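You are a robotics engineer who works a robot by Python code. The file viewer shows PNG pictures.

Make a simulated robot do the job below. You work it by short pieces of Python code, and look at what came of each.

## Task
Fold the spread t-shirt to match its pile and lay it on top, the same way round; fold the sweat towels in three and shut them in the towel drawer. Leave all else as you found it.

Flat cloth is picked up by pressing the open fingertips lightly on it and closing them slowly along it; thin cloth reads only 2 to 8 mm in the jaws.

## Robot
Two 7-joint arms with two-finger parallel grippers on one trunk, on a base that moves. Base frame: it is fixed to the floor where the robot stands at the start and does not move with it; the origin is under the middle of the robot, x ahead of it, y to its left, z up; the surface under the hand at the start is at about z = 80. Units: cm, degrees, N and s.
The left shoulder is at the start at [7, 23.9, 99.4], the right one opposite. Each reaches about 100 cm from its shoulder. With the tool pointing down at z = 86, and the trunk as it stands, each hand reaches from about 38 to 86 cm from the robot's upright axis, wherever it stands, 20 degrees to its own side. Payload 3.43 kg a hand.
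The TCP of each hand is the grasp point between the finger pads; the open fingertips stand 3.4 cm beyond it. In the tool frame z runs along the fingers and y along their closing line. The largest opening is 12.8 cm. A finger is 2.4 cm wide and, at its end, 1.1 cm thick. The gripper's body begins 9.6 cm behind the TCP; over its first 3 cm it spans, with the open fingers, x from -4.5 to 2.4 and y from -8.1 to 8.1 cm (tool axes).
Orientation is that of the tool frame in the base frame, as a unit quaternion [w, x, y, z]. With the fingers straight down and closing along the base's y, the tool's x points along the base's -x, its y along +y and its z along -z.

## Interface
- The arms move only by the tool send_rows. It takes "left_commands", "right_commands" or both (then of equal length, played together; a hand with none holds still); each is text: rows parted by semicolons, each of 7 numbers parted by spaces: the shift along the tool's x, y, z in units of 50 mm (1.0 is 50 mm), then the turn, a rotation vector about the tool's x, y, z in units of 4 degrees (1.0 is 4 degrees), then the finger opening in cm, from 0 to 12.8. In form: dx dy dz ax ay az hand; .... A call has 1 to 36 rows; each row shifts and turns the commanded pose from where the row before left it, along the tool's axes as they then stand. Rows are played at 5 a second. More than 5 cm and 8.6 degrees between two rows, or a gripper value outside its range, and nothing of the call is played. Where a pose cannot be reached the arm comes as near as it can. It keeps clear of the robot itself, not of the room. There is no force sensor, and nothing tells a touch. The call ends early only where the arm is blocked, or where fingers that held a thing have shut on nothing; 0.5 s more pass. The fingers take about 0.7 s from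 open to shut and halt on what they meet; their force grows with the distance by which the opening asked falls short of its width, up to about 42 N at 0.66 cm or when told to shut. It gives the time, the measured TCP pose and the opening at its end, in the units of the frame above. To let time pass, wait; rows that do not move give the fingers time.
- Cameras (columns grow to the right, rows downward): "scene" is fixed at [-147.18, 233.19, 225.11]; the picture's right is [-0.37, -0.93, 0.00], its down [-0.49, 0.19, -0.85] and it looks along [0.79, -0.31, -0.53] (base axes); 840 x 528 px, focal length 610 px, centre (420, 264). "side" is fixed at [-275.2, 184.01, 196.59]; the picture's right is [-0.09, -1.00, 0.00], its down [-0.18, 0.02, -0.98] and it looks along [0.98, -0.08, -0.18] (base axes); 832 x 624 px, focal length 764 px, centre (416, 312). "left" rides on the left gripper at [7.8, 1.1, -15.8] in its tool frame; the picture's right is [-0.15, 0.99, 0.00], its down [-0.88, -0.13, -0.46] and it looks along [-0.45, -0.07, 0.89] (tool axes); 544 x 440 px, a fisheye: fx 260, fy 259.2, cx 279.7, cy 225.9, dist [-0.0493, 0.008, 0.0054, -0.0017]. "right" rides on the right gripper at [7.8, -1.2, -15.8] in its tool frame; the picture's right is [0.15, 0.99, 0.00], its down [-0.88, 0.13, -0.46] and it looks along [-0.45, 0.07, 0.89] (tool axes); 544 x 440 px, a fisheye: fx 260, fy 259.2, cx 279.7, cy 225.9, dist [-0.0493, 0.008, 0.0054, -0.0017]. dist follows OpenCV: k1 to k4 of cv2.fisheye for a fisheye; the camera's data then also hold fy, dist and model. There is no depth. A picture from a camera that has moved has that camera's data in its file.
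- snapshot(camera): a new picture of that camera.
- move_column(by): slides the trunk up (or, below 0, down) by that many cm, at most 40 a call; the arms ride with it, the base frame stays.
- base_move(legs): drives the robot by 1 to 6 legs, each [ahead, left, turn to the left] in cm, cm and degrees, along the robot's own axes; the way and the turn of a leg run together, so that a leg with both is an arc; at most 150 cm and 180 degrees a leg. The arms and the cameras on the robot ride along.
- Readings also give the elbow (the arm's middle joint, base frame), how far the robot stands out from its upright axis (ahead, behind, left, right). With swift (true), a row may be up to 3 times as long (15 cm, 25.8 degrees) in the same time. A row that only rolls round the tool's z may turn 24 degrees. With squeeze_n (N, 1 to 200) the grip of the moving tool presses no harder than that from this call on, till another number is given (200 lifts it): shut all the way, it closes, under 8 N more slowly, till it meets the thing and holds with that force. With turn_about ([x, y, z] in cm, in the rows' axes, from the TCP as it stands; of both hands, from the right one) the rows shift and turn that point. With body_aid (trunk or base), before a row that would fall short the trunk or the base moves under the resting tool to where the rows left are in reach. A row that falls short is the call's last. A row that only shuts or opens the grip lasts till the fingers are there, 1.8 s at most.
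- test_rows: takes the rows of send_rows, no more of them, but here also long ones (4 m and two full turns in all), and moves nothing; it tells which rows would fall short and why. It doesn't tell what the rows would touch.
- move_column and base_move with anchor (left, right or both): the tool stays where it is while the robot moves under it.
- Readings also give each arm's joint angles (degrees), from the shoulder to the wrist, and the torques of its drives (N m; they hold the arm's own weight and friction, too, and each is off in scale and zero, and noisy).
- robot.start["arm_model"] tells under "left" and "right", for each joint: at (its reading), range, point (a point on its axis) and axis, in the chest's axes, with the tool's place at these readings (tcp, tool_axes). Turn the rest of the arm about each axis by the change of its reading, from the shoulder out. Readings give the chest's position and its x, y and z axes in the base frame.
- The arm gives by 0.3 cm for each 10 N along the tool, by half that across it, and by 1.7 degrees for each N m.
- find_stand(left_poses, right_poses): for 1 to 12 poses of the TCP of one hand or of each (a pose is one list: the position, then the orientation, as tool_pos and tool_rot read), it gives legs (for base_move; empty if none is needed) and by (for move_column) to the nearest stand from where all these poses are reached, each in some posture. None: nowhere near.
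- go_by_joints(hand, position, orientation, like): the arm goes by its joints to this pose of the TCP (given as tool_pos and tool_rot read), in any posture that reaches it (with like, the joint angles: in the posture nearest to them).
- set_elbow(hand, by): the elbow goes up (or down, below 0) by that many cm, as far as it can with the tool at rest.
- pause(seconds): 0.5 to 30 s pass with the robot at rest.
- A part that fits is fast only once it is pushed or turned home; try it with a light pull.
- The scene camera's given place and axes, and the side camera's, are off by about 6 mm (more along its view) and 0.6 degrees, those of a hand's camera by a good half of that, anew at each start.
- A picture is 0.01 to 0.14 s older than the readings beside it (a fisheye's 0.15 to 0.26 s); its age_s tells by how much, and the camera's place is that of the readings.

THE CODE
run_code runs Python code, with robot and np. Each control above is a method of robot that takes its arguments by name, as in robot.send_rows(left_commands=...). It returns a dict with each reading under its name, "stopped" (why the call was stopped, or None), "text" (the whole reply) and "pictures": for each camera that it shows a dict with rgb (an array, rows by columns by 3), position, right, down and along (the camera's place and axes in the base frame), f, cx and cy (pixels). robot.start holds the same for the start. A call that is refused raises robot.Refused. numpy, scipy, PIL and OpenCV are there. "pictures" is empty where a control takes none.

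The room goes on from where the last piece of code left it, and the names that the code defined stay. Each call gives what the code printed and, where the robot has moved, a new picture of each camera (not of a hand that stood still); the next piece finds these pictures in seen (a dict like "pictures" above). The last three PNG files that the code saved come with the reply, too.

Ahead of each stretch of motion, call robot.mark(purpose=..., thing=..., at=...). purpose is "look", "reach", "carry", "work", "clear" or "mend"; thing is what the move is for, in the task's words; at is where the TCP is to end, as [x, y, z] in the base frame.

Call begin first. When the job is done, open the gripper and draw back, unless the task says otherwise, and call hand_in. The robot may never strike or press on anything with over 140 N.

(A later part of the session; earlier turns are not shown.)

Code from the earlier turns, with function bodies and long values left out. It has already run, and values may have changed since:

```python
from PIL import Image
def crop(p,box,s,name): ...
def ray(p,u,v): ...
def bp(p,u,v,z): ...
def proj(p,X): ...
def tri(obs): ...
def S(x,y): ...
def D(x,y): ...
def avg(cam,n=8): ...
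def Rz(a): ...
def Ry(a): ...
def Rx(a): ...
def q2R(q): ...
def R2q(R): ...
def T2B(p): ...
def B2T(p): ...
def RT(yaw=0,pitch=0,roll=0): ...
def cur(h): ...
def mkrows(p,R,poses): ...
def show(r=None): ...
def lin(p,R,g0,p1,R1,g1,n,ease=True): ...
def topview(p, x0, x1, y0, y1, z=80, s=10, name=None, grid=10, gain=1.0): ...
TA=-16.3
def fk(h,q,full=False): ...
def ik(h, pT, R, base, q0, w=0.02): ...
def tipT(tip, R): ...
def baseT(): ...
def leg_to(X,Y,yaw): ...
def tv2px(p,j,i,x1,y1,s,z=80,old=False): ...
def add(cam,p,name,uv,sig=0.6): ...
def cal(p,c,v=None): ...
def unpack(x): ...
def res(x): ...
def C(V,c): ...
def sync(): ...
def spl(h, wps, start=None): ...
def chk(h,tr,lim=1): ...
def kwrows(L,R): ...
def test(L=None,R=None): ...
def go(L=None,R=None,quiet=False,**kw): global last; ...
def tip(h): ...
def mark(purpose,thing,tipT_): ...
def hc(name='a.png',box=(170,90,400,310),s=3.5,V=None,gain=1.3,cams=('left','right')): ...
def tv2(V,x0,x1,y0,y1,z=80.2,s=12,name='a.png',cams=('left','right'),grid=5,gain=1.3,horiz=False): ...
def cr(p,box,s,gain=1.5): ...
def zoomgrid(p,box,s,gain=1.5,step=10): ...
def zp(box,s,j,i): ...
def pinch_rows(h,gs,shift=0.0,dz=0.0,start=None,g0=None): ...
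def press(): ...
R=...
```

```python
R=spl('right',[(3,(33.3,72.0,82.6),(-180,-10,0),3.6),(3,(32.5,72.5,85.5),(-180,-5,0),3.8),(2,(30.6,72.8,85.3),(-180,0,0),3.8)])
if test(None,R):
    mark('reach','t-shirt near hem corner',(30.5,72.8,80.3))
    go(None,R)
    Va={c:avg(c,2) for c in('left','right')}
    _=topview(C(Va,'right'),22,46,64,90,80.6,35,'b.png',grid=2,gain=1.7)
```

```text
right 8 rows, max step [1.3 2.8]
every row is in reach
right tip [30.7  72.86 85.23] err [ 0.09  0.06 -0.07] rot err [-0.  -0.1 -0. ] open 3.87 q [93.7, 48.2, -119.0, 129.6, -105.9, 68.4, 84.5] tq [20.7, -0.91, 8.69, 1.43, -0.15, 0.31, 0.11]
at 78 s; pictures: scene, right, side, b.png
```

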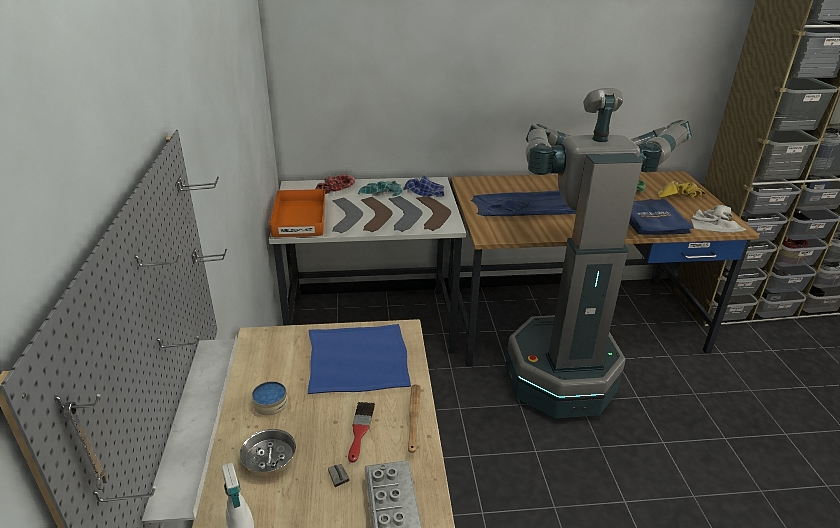

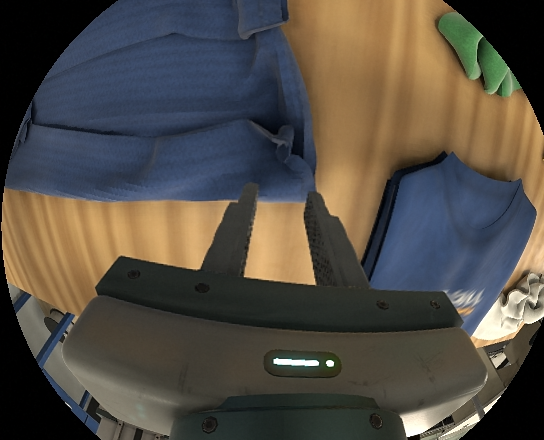

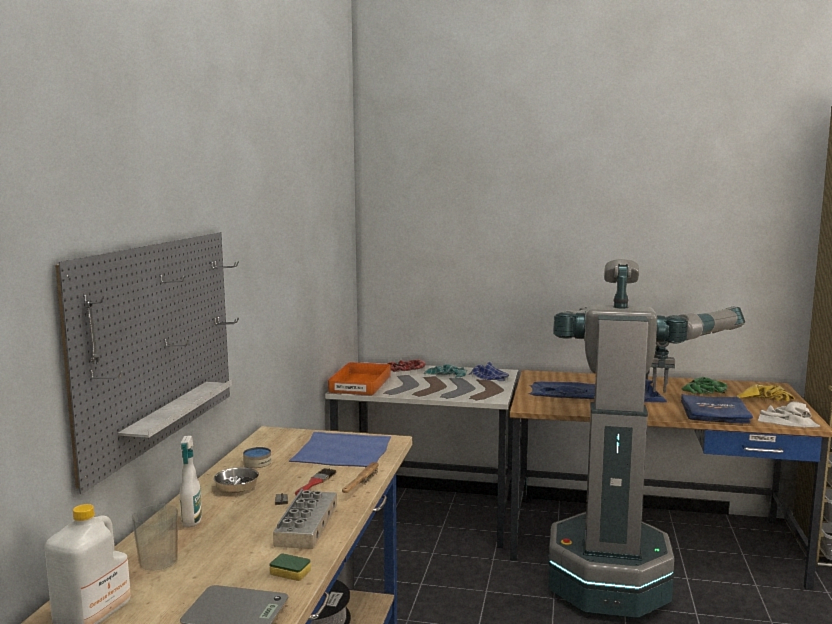

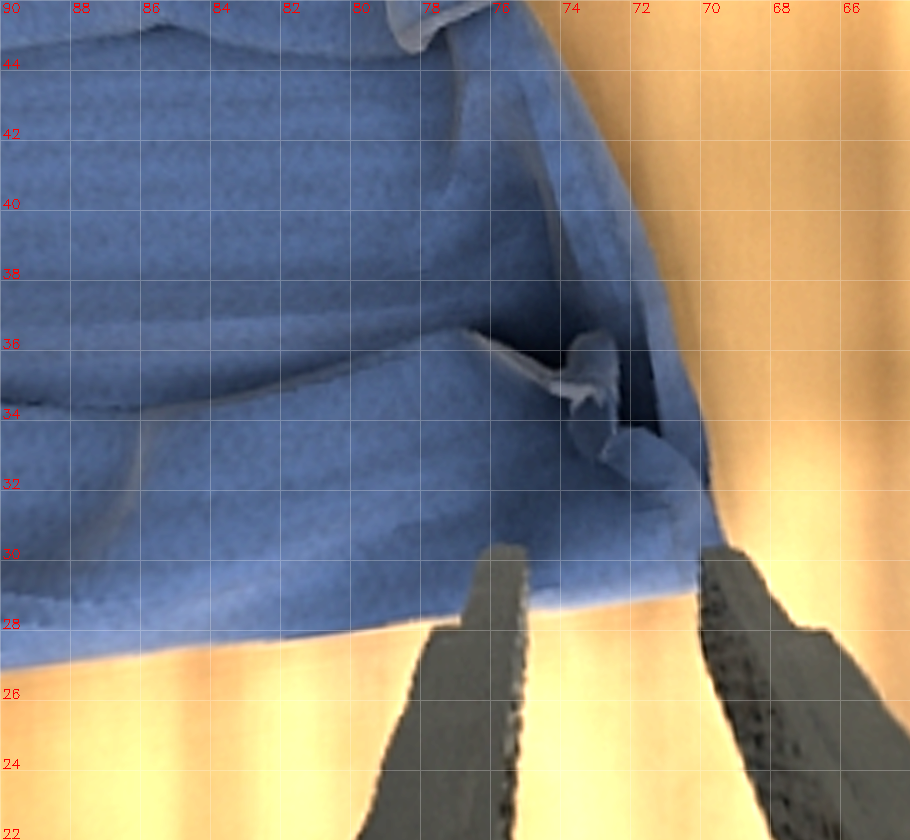

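```python
R=spl('right',[(3,(30.2,72.4,81.2),(-180,0,0),3.8),(2,(30.2,72.4,80.05),(-180,0,0),3.8)])
go(None,R);print(press())
if press()[1]>0.15:
    gs=[3.3,2.8,2.3,1.8,1.3,0.6,0,0]
    go(None,pinch_rows('right',gs,-1))
_=hc(box=(130,0,430,300),s=2.8)
```

```text
right tip [30.3  72.49 80.44] err [0.1  0.07 0.39] rot err [ 0.3 -0.2  0.1] open 3.74 q [88.4, 47.7, -121.1, 126.8, -111.8, 65.1, 84.7] tq [15.75, 0.94, 5.6, 0.75, -0.32, 0.05, 0.09]
[np.float64(-0.04), np.float64(0.39)]
right tip [30.35 73.91 80.47] err [ 0.15 -0.05  0.42] rot err [ 0.1 -0.1  0.1] open 0.6 q [87.9, 45.5, -120.2, 126.8, -111.9, 66.1, 86.9] tq [14.45, -0.85, 5.89, 2.32, 0.04, -0.67, 0.15]
at 82 s; pictures: scene, right, side, a.png
```

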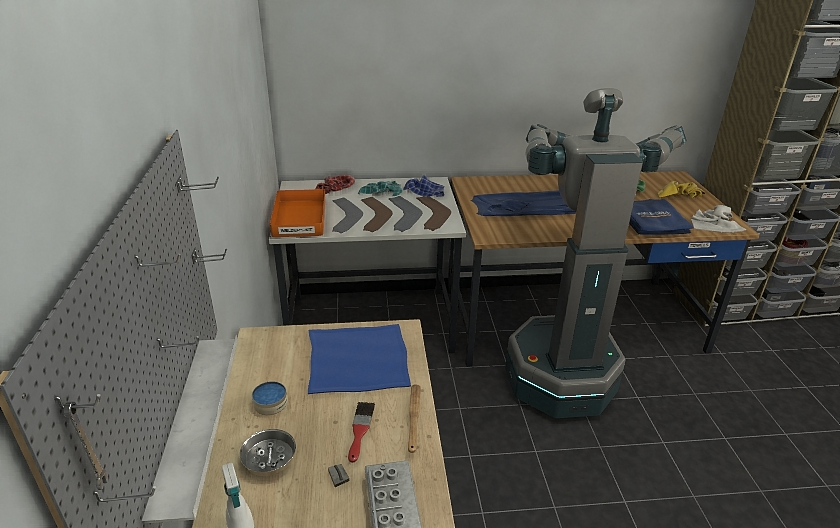

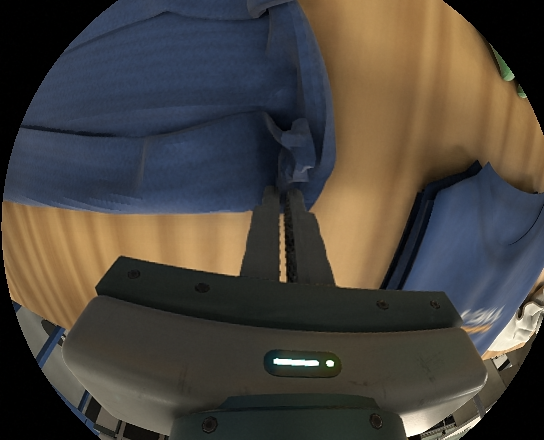

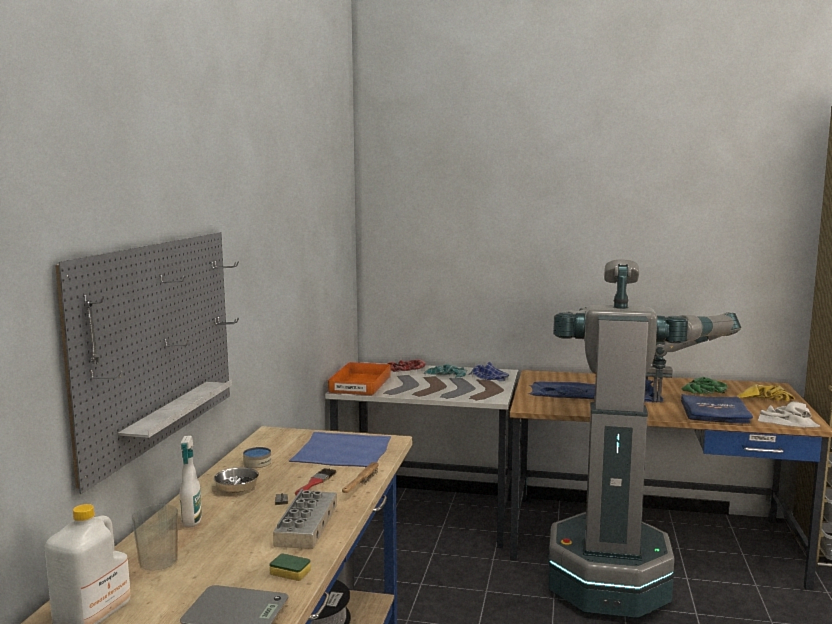

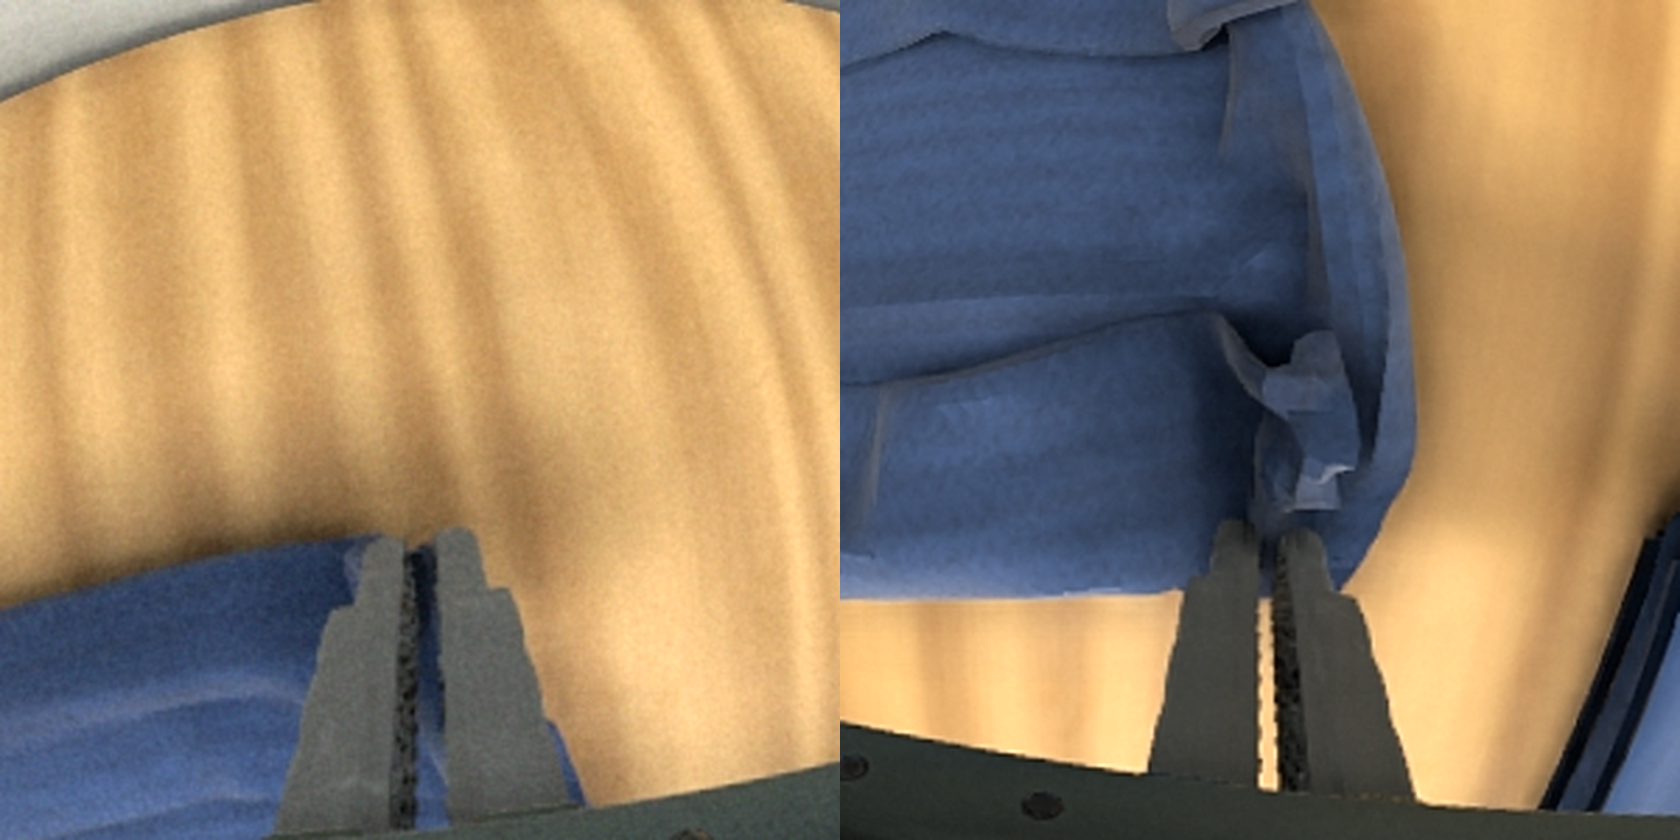

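```python
mark('work','t-shirt hem',(51.5,133,83))
L=spl('left',[(3,(52.8,79,86),(-180,-19,2),0),(5,(52.6,90,96),(-180,-16,7),0),(6,(52.3,103,106.5),(-180,-12,13),0)])
R=spl('right',[(3,(29.9,78.5,85),(-180,0,2),0),(5,(29.4,90,96),(-180,-3,7),0),(6,(29.0,103,106.5),(-180,-6,13),0)])
if test(L,R):
    go(L,R)
    _=hc(box=(0,0,544,320),s=1.6)
    Image.fromarray(cr(avg('scene',2),(450,140,620,240),8,1.4)).save('c.png')
```

```text
left 14 rows, max step [3.5 1.4]
right 14 rows, max step [3.4 1.3]
every row is in reach
left tip [ 52.4  103.05 106.47] err [ 0.11  0.04 -0.03] rot err [0.2 0.2 0.1] open 0.67 q [101.4, 29.4, -95.4, 97.8, 93.7, -72.5, -113.1] tq [28.18, -2.19, 9.78, -1.29, -0.24, 0.27, -0.08]
right tip [ 29.05 103.05 106.47] err [ 0.05  0.05 -0.02] rot err [0.1 0.2 0.2] open 0.29 q [110.7, -1.1, -97.4, 109.8, -74.3, 90.3, 109.0] tq [23.48, 4.03, 10.35, -2.42, -0.2, 0.47, 0.15]
at 87 s; pictures: scene, right, left, side, a.png, c.png
```

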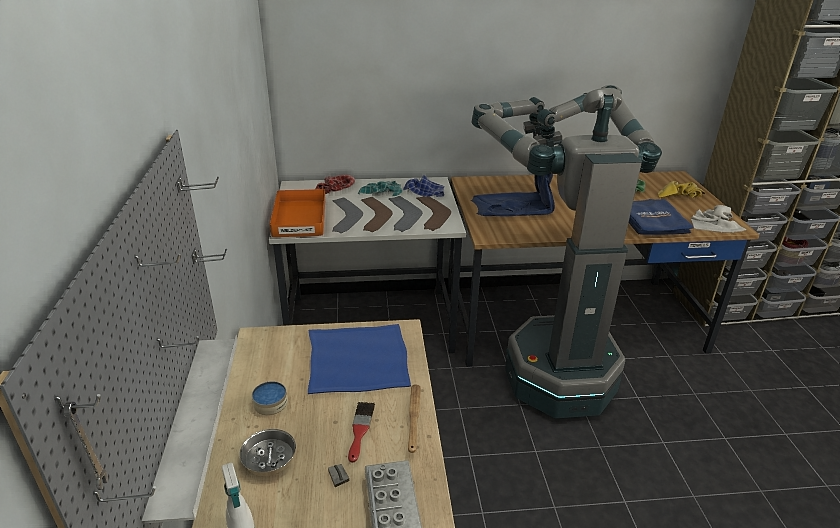

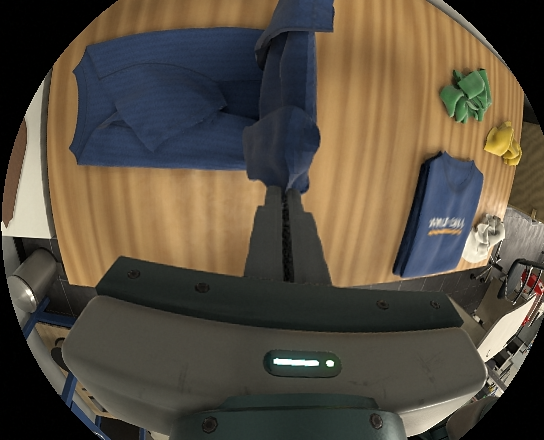

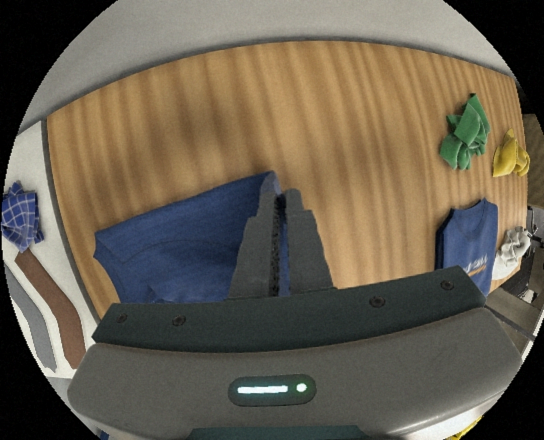

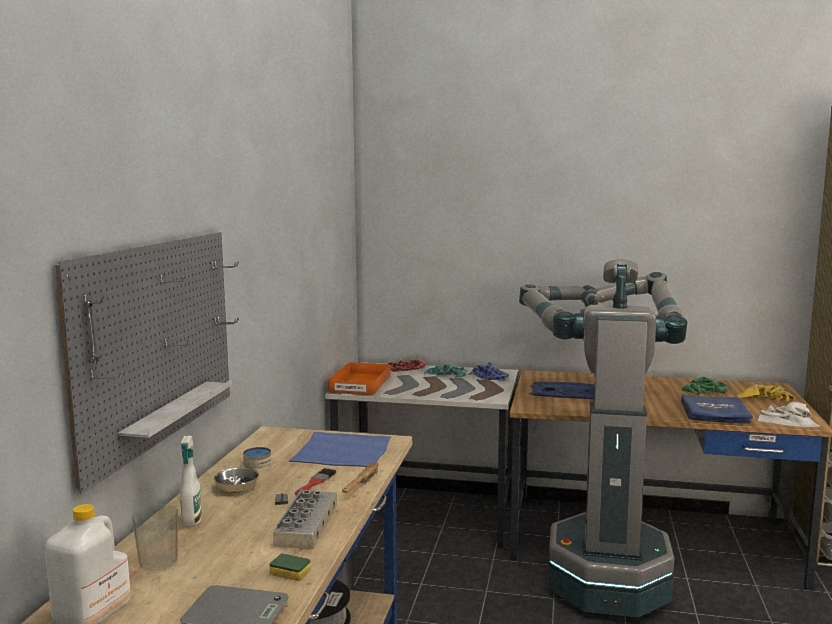

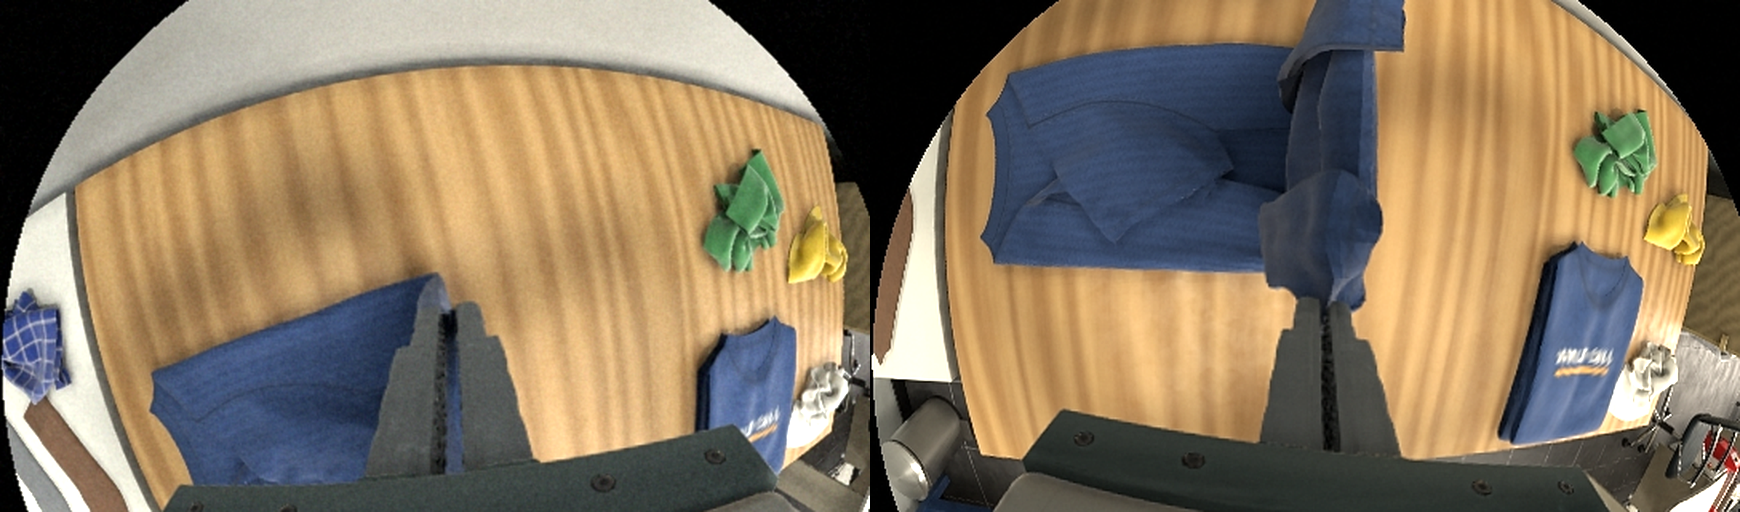

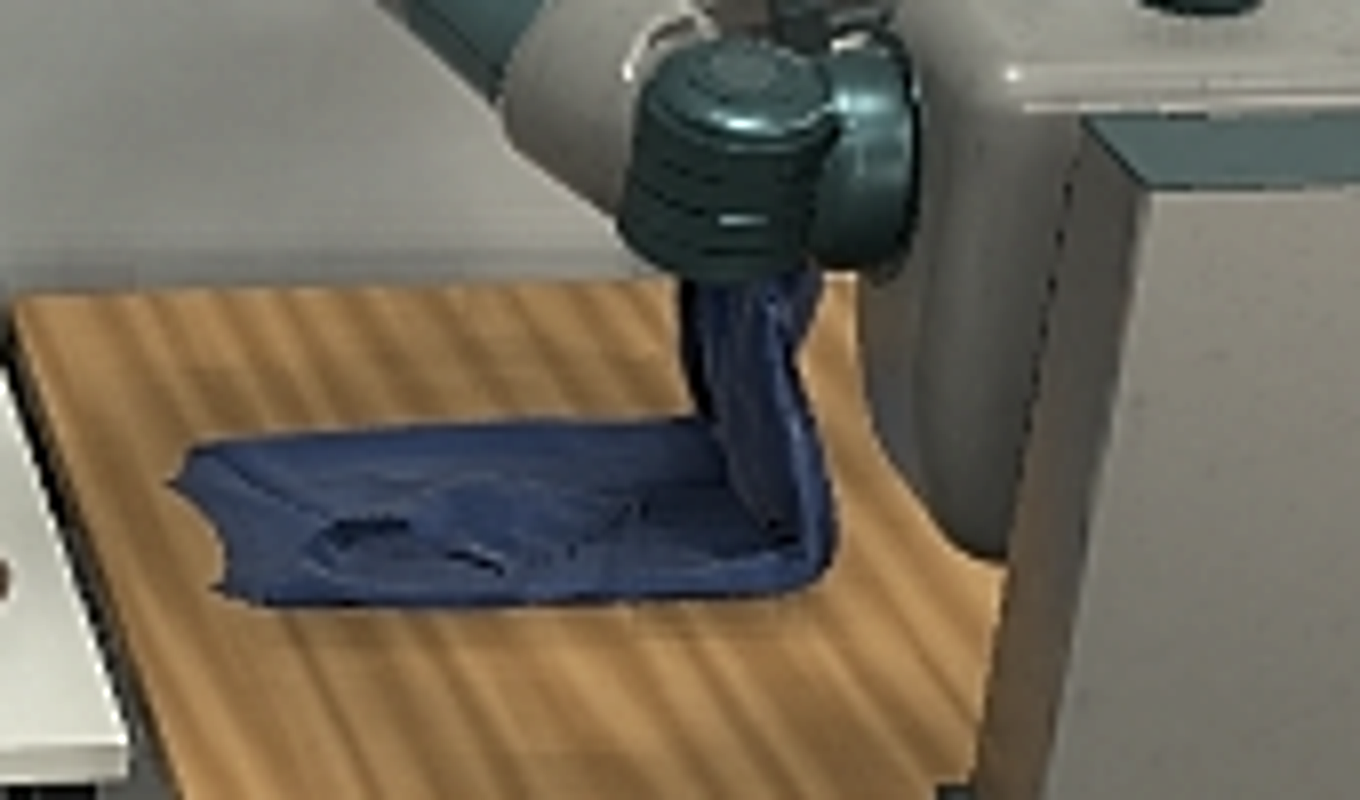

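```python
lg=leg_to(-18,109,12);print(lg)
last=robot.base_move(legs=[lg],anchor='both'); show(); sync()
L=spl('left',[(7,(51.8,117,97),(-180,-11,20),0),(7,(51.2,130.5,84.6),(-180,-10,28),0)])
R=spl('right',[(7,(28.8,117,97),(-180,-7,20),0),(7,(28.8,130.5,84.6),(-180,-8,26),0)])
if test(L,R):
    go(L,R)
    Va={c:avg(c,2) for c in('left','right','scene')}
    tv2(Va,18,62,92,150,z=81,s=14,cams=('right','left','scene'))
```

```text
[np.float64(-2.4), np.float64(12.95), np.float64(11.5)]
left T [ 51.62 103.44 109.66] ypr [179.7 -12.   12.8] open 0.67 q [98.8, -4.4, -92.6, 66.7, 95.6, -73.2, -122.1] elbT [ 26. 136. 132.]
right T [ 28.68 103.48 109.69] ypr [-180.    -5.8   13.1] open 0.29 q [112.6, 29.2, -102.7, 129.0, -76.9, 91.2, 108.7] elbT [ 33.  76. 140.]
t 91.4 stopped None baseT [-18.2 108.8] 11.9 chest z 125.3
left 14 rows, max step [3.3 1.4]
right 14 rows, max step [3.2 1.2]
every row is in reach
left tip [ 51.1  130.73  84.65] err [-0.11  0.22  0.05] rot err [ 0.  -0.1  0.1] open 0.65 q [75.2, 28.5, -90.1, 73.0, 100.5, -57.1, -157.0] tq [30.37, 0.3, 8.52, 0.91, 0.1, 0.32, -0.15]
right tip [ 28.71 130.64  84.58] err [-0.09  0.14 -0.02] rot err [ 0.1 -0.1 -0.1] open 0.29 q [88.2, -19.3, -115.8, 72.9, -85.6, 92.4, 105.4] tq [24.57, 0.44, 9.05, -1.52, -0.22, 0.58, 0.11]
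at 95 s; pictures: scene, right, left, side, a.png
```

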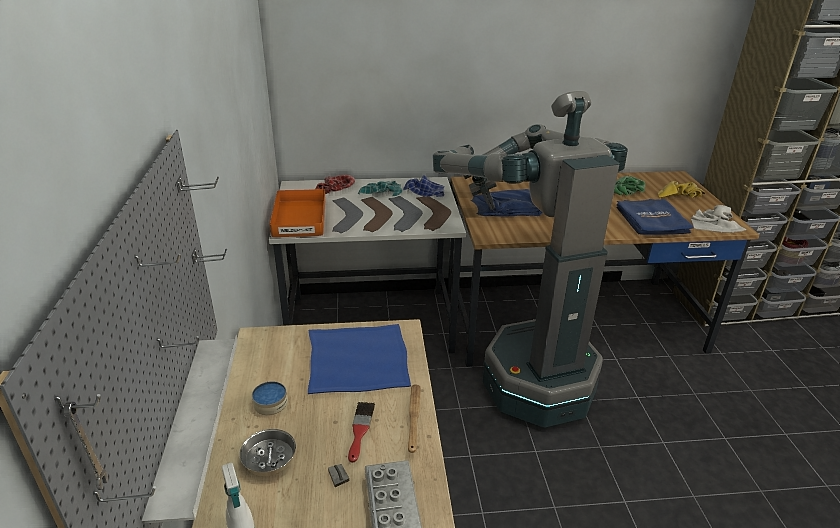

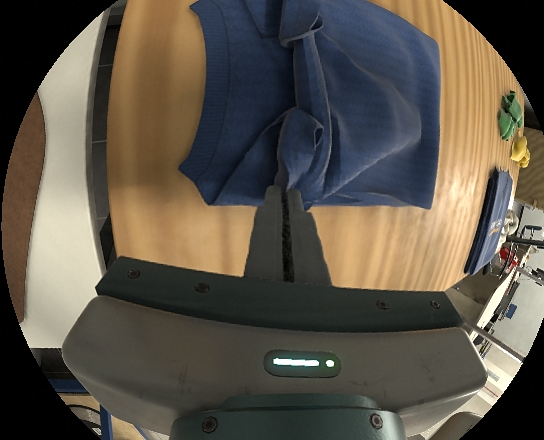

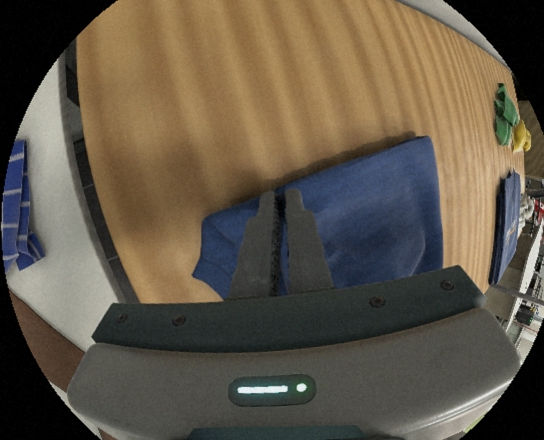

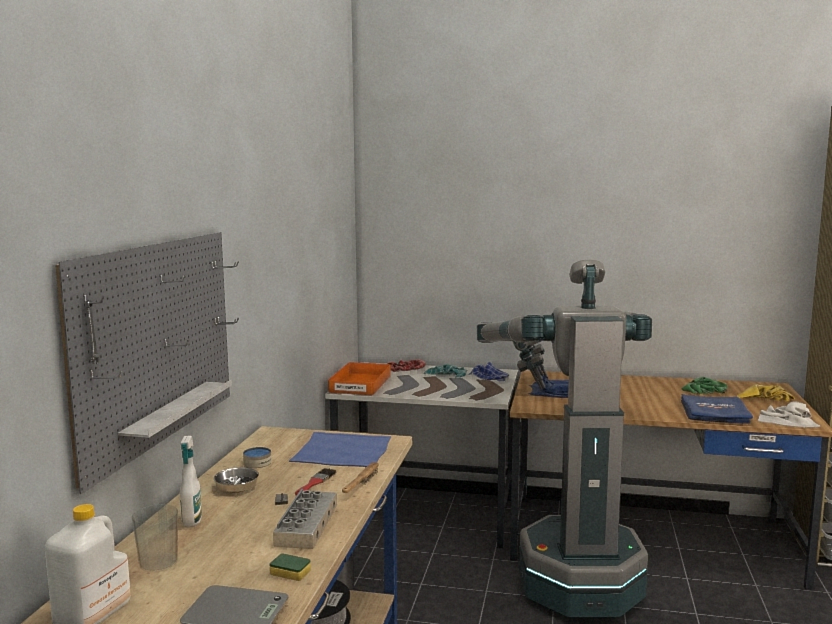

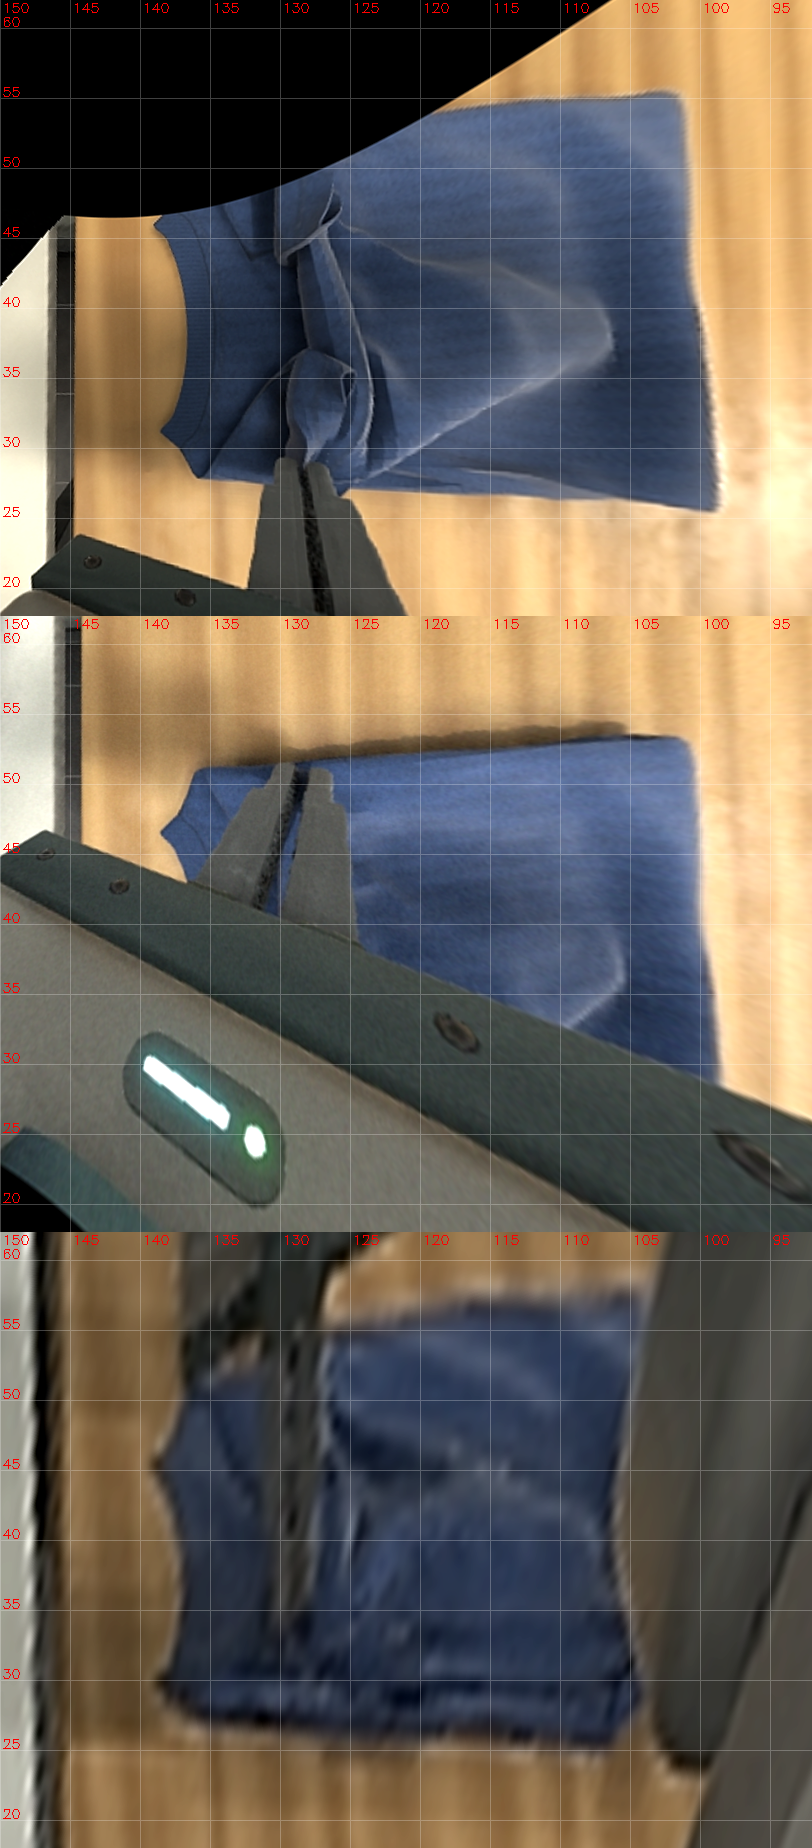

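```python
def tvp(V,c,j,i,x1,y1,s,z): 
    p=C(V,c); return (p,*proj(p,T2B([x1-i/s,y1-j/s,z])))
def triT(obs):
    X,r=tri(obs); return B2T(X).round(1),np.round(r,2)
print('far',triT([tvp(Va,'right',681,95,62,150,14,81),tvp(Va,'left',690,741-616,62,150,14,81)]))
print('near',triT([tvp(Va,'right',718,509,62,150,14,81),tvp(Va,'scene',640,1692-1232,62,150,14,81)]))
Image.fromarray(cr(Va['scene'],(460,170,560,230),12,1.6)).save('c.png')
```

```text
far (array([ 53.3, 104.7,  83.1]), array([0.22, 0.22]))
near (array([ 26.6, 104.8,  83.2]), array([0.88, 0.88]))
at 95 s; pictures: c.png
```

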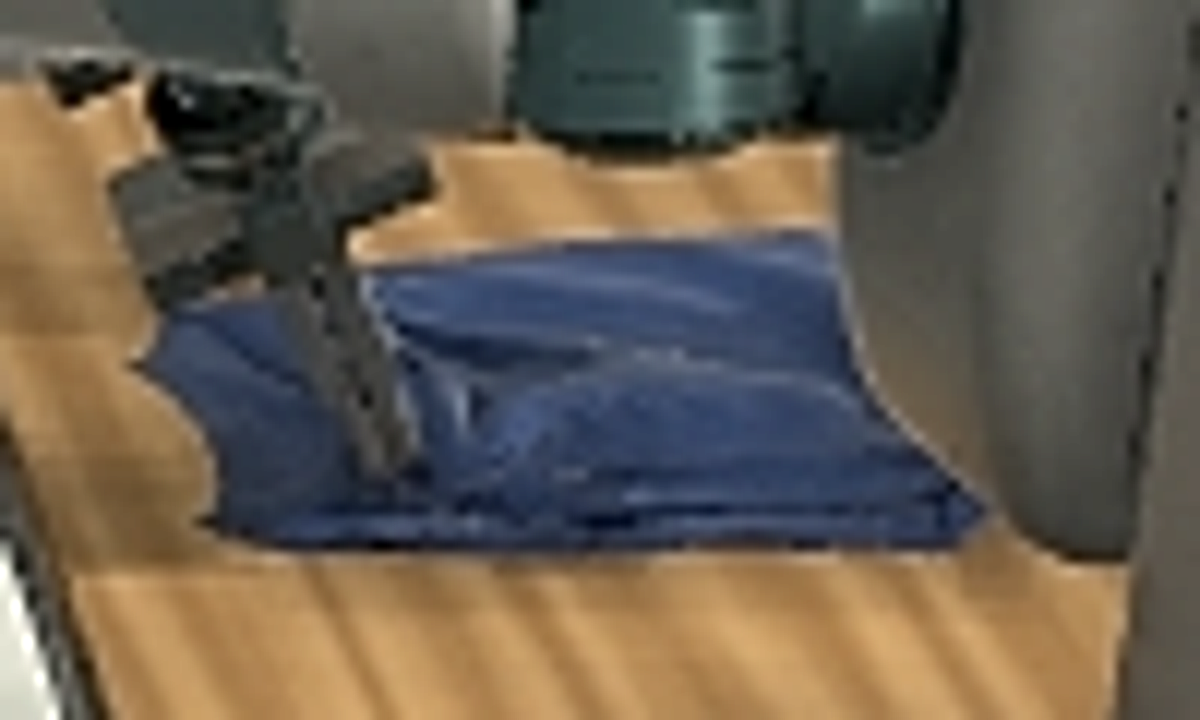

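```python
L=spl('left',[(3,(51.0,131.2,83.0),(-180,-10,36),0)])
R=spl('right',[(3,(28.8,131.4,83.0),(-180,-6,32),0)])
L2=spl('left',[(3,(51,130.6,83.6),(-180,-10,36),2.6),(3,(51,133,86.5),(-180,-10,28),2.8),(10,(49,110,94),(-180,-8,0),4.6)],start=L[-1][:2])
R2=spl('right',[(3,(28.8,130.8,83.6),(-180,-6,32),2.6),(3,(28.8,133,86.5),(-180,-6,25),2.8),(10,(27,110,94),(-180,-4,0),4.6)],start=R[-1][:2])
if test(L+L2,R+R2):
    go(L,R)
    mark('clear','t-shirt hem',(49,110,94))
    go(L2,R2)
    Va={c:avg(c,3) for c in('left','right','scene')}
    tv2(Va,18,62,92,150,z=81.2,s=16,cams=('right','left'),gain=1.5)
```

```text
left 19 rows, max step [3.4 3.4]
right 19 rows, max step [3.3 3. ]
every row is in reach
left tip [ 50.92 131.41  83.03] err [-0.08  0.21  0.03] rot err [ 0.  -0.1 -0.2] open 0.65 q [69.8, 29.2, -84.5, 67.3, 108.2, -57.7, -169.4] tq [29.47, 1.52, 8.26, 2.41, 0.33, 0.28, -0.1]
right tip [ 28.81 131.57  83.  ] err [-0.01  0.16  0.  ] rot err [ 0.  -0.3  0.2] open 0.29 q [79.7, -23.0, -111.1, 59.8, -92.0, 102.8, 98.4] tq [24.69, -3.1, 8.62, -0.18, -0.25, 0.88, 0.14]
left tip [ 48.99 110.08  94.01] err [-0.    0.08  0.01] rot err [-0.   0.1  0.2] open 4.55 q [92.4, -1.8, -100.7, 73.3, 88.0, -76.8, -115.9] tq [30.19, -0.21, 9.03, -0.75, -0.27, 0.01, -0.13]
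right tip [ 26.98 110.13  94.03] err [-0.01  0.14  0.03] rot err [0.  0.2 0.1] open 4.43 q [89.9, 27.5, -97.3, 130.3, -98.5, 86.1, 115.1] tq [23.78, -0.06, 9.53, 0.55, -0.18, 0.3, 0.18]
at 102 s; pictures: scene, right, left, side, a.png
```

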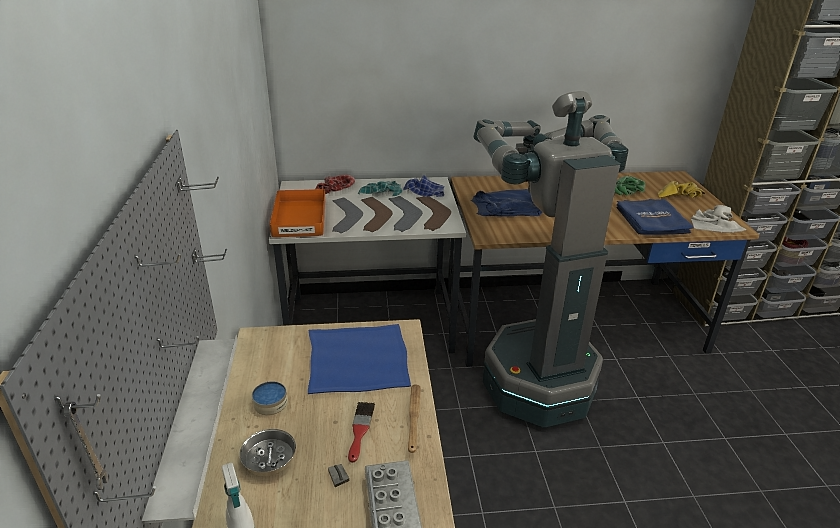

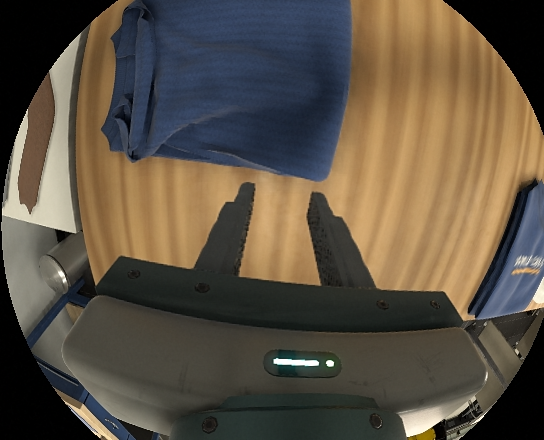

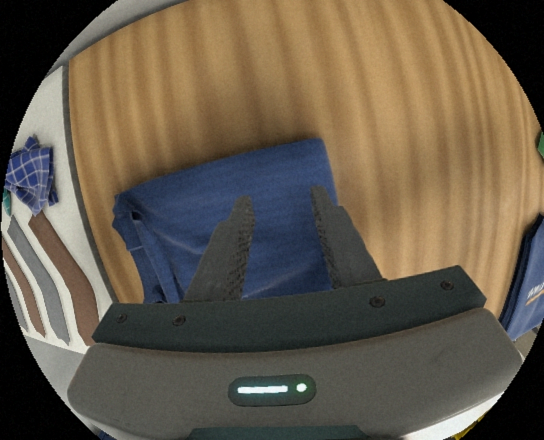

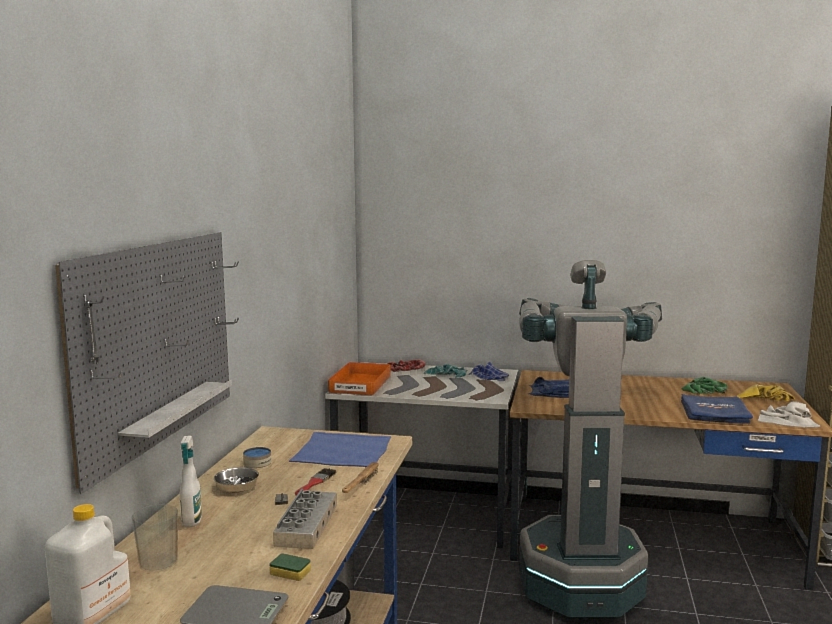

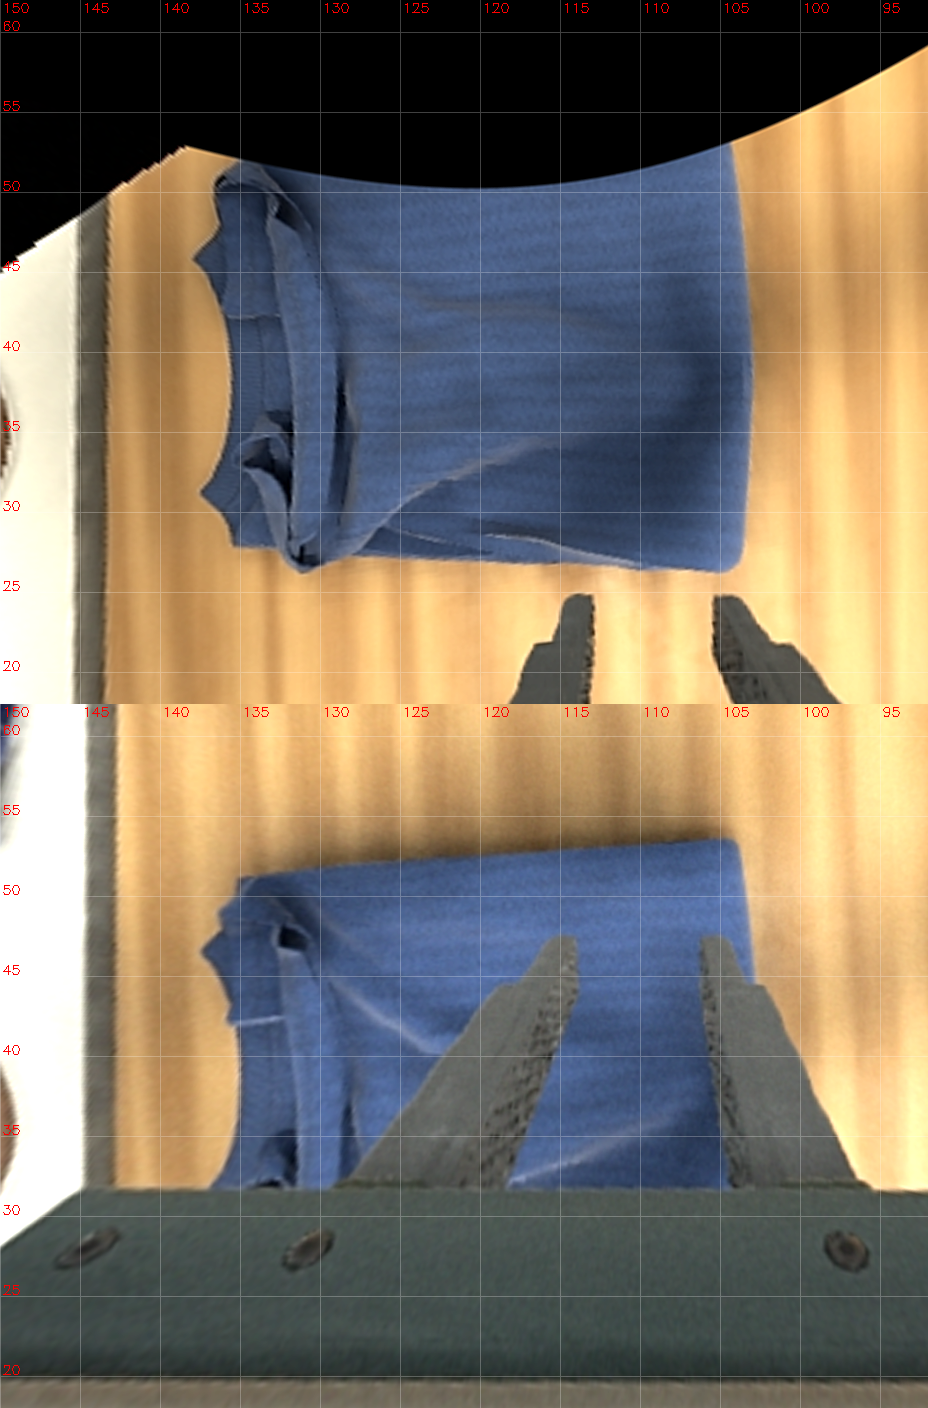

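```python
def scoop(P,yaw,pitch,g,t,side=-1,gmin=1.3):
    # P: contact corner of the inner finger (on tool side 'side'); outer finger lower by t
    ge=max(g,gmin); phi=np.degrees(np.arcsin(t/(ge+1.1)/np.cos(np.radians(pitch))))*side
    R=RT(yaw,pitch,phi); Rt=Rz(-TA)@R
    tp=np.array(P,float)-side*Rt[:,1]*ge/2+(-np.sign(pitch))*1.2*Rt[:,0]
    return tp,(yaw,pitch,phi)
def pose(tp,o,g): R=RT(*o); return (T2B(tp)-3.4*R[:,2],R,g)
PL=(51.2,107.1,80.5);PR=(26.9,106.9,80.5)
tl,ol=scoop(PL,-180,-16,4.2,0.62);tr_,or_=scoop(PR,-180,-4,4.2,0.62);print(tl,ol,tr_,or_)
L=spl('left',[(5,tl+[0,-0.3,4],ol,4.2),(3,tl+[0,0,0.9],ol,4.2),(2,tl,ol,4.2)])
R=spl('right',[(5,tr_+[0,-0.3,4],or_,4.2),(3,tr_+[0,0,0.9],or_,4.2),(2,tr_,or_,4.2)])
gs=[3.7,3.2,2.7,2.2,1.7,1.2,0.5,0,0];lag=[4.2]+gs[:-1]
L2=[pose(*scoop(PL,-180,-16,(g+l)/2,0.62),g) for g,l in zip(gs,lag)]
R2=[pose(*scoop(PR,-180,-4,(g+l)/2,0.62),g) for g,l in zip(gs,lag)]
if test(L+L2,R+R2):
    mark('reach','folded t-shirt',tl)
    go(L,R);print(press())
    _=hc()
```

```text
[ 52.42395601 105.01560826  80.58510445] (-180, -16, np.float64(-6.989959369688662)) [ 28.11425511 104.81448906  80.33804739] (-180, -4, np.float64(-6.734387254016905))
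left 19 rows, max step [2.9 2.8]
right 19 rows, max step [2.8 2.3]
every row is in reach
left tip [ 52.43 105.13  80.93] err [0.02 0.1  0.35] rot err [0.2 0.1 0.1] open 4.25 q [81.3, -16.1, -110.9, 54.1, 75.2, -69.2, -113.2] tq [25.02, -3.27, 5.14, -0.88, -0.17, 0.1, -0.11]
right tip [ 28.03 104.96  80.62] err [-0.09  0.15  0.28] rot err [-0.  -0.1  0. ] open 4.13 q [75.0, 39.3, -105.3, 128.9, -121.2, 73.5, 106.7] tq [18.41, 2.48, 6.98, 2.83, 0.0, 0.05, 0.09]
[np.float64(0.35), np.float64(0.28)]
at 104 s; pictures: scene, right, left, side, a.png
```

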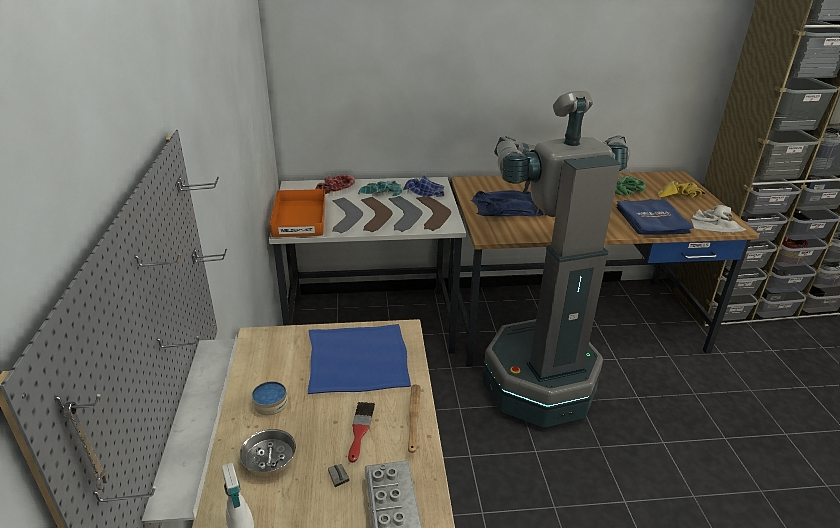

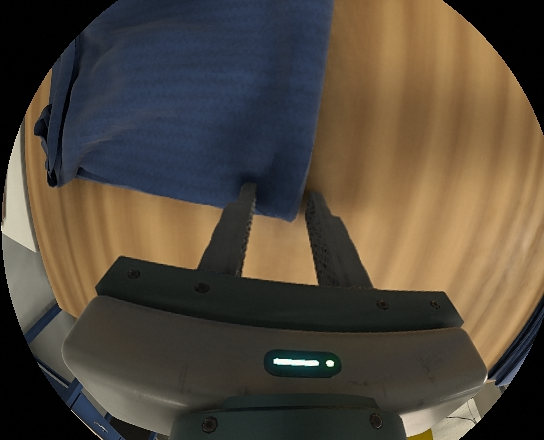

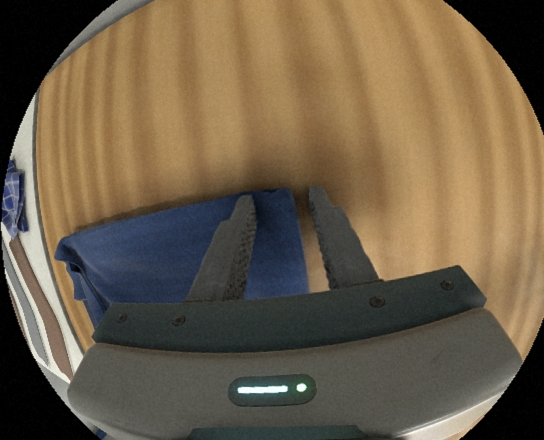

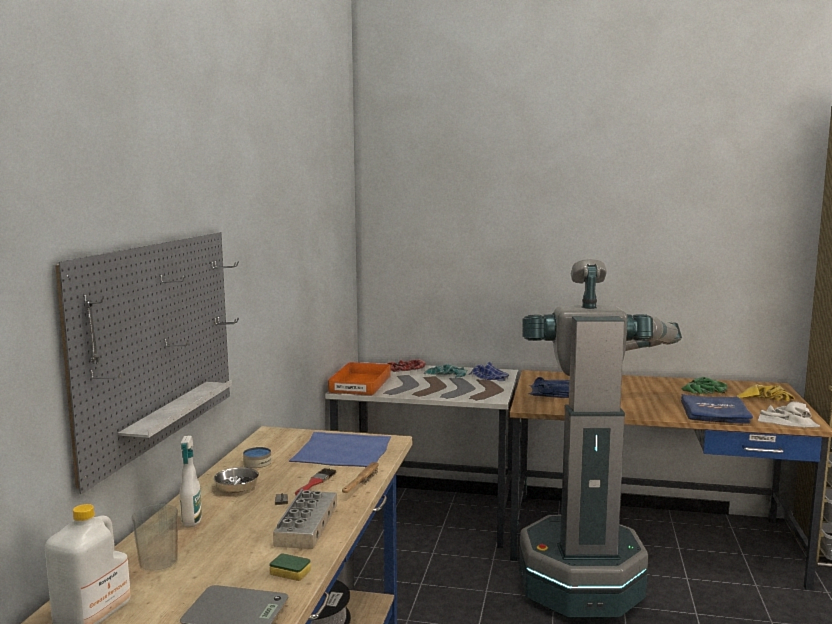

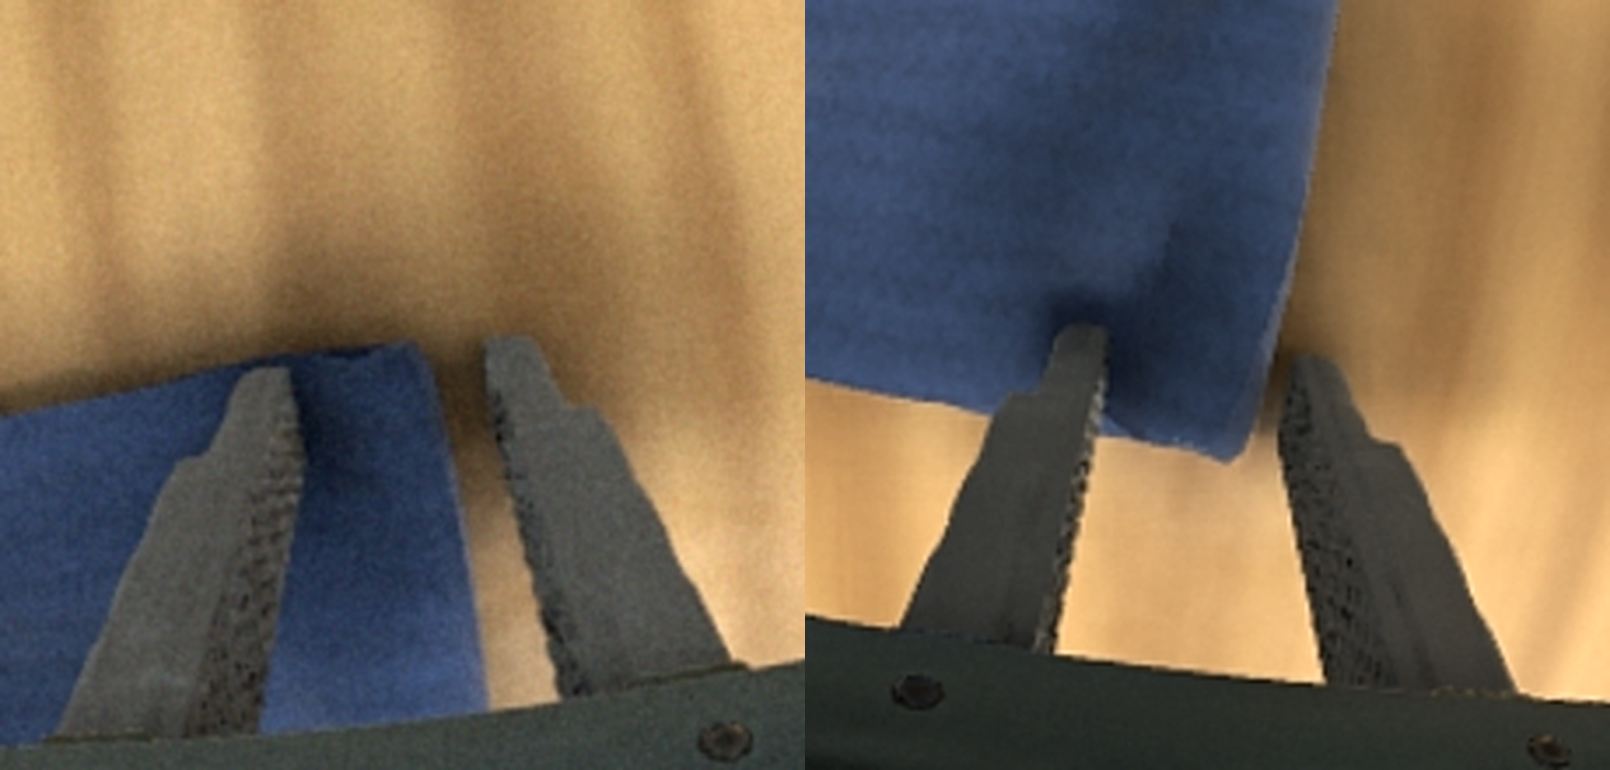

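```python
go(L2,R2);print(press())
_=hc()
```

```text
left tip [ 52.45 106.44  81.17] err [ 0.04 -0.04  0.5 ] rot err [ 0.2 -0.3 -0.1] open 0.75 q [80.9, -20.6, -113.5, 48.1, 74.5, -75.3, -113.7] tq [20.99, -1.93, 3.78, -0.38, 0.52, -0.28, -0.07]
right tip [ 28.09 106.36  80.68] err [-0.03  0.08  0.26] rot err [ 0.1 -0.3 -0. ] open 0.86 q [72.9, 43.2, -104.2, 129.9, -124.9, 65.5, 104.9] tq [16.92, 1.84, 6.86, 3.13, 0.14, -0.2, 0.08]
[np.float64(0.5), np.float64(0.26)]
at 111 s; pictures: scene, right, left, side, a.png
```

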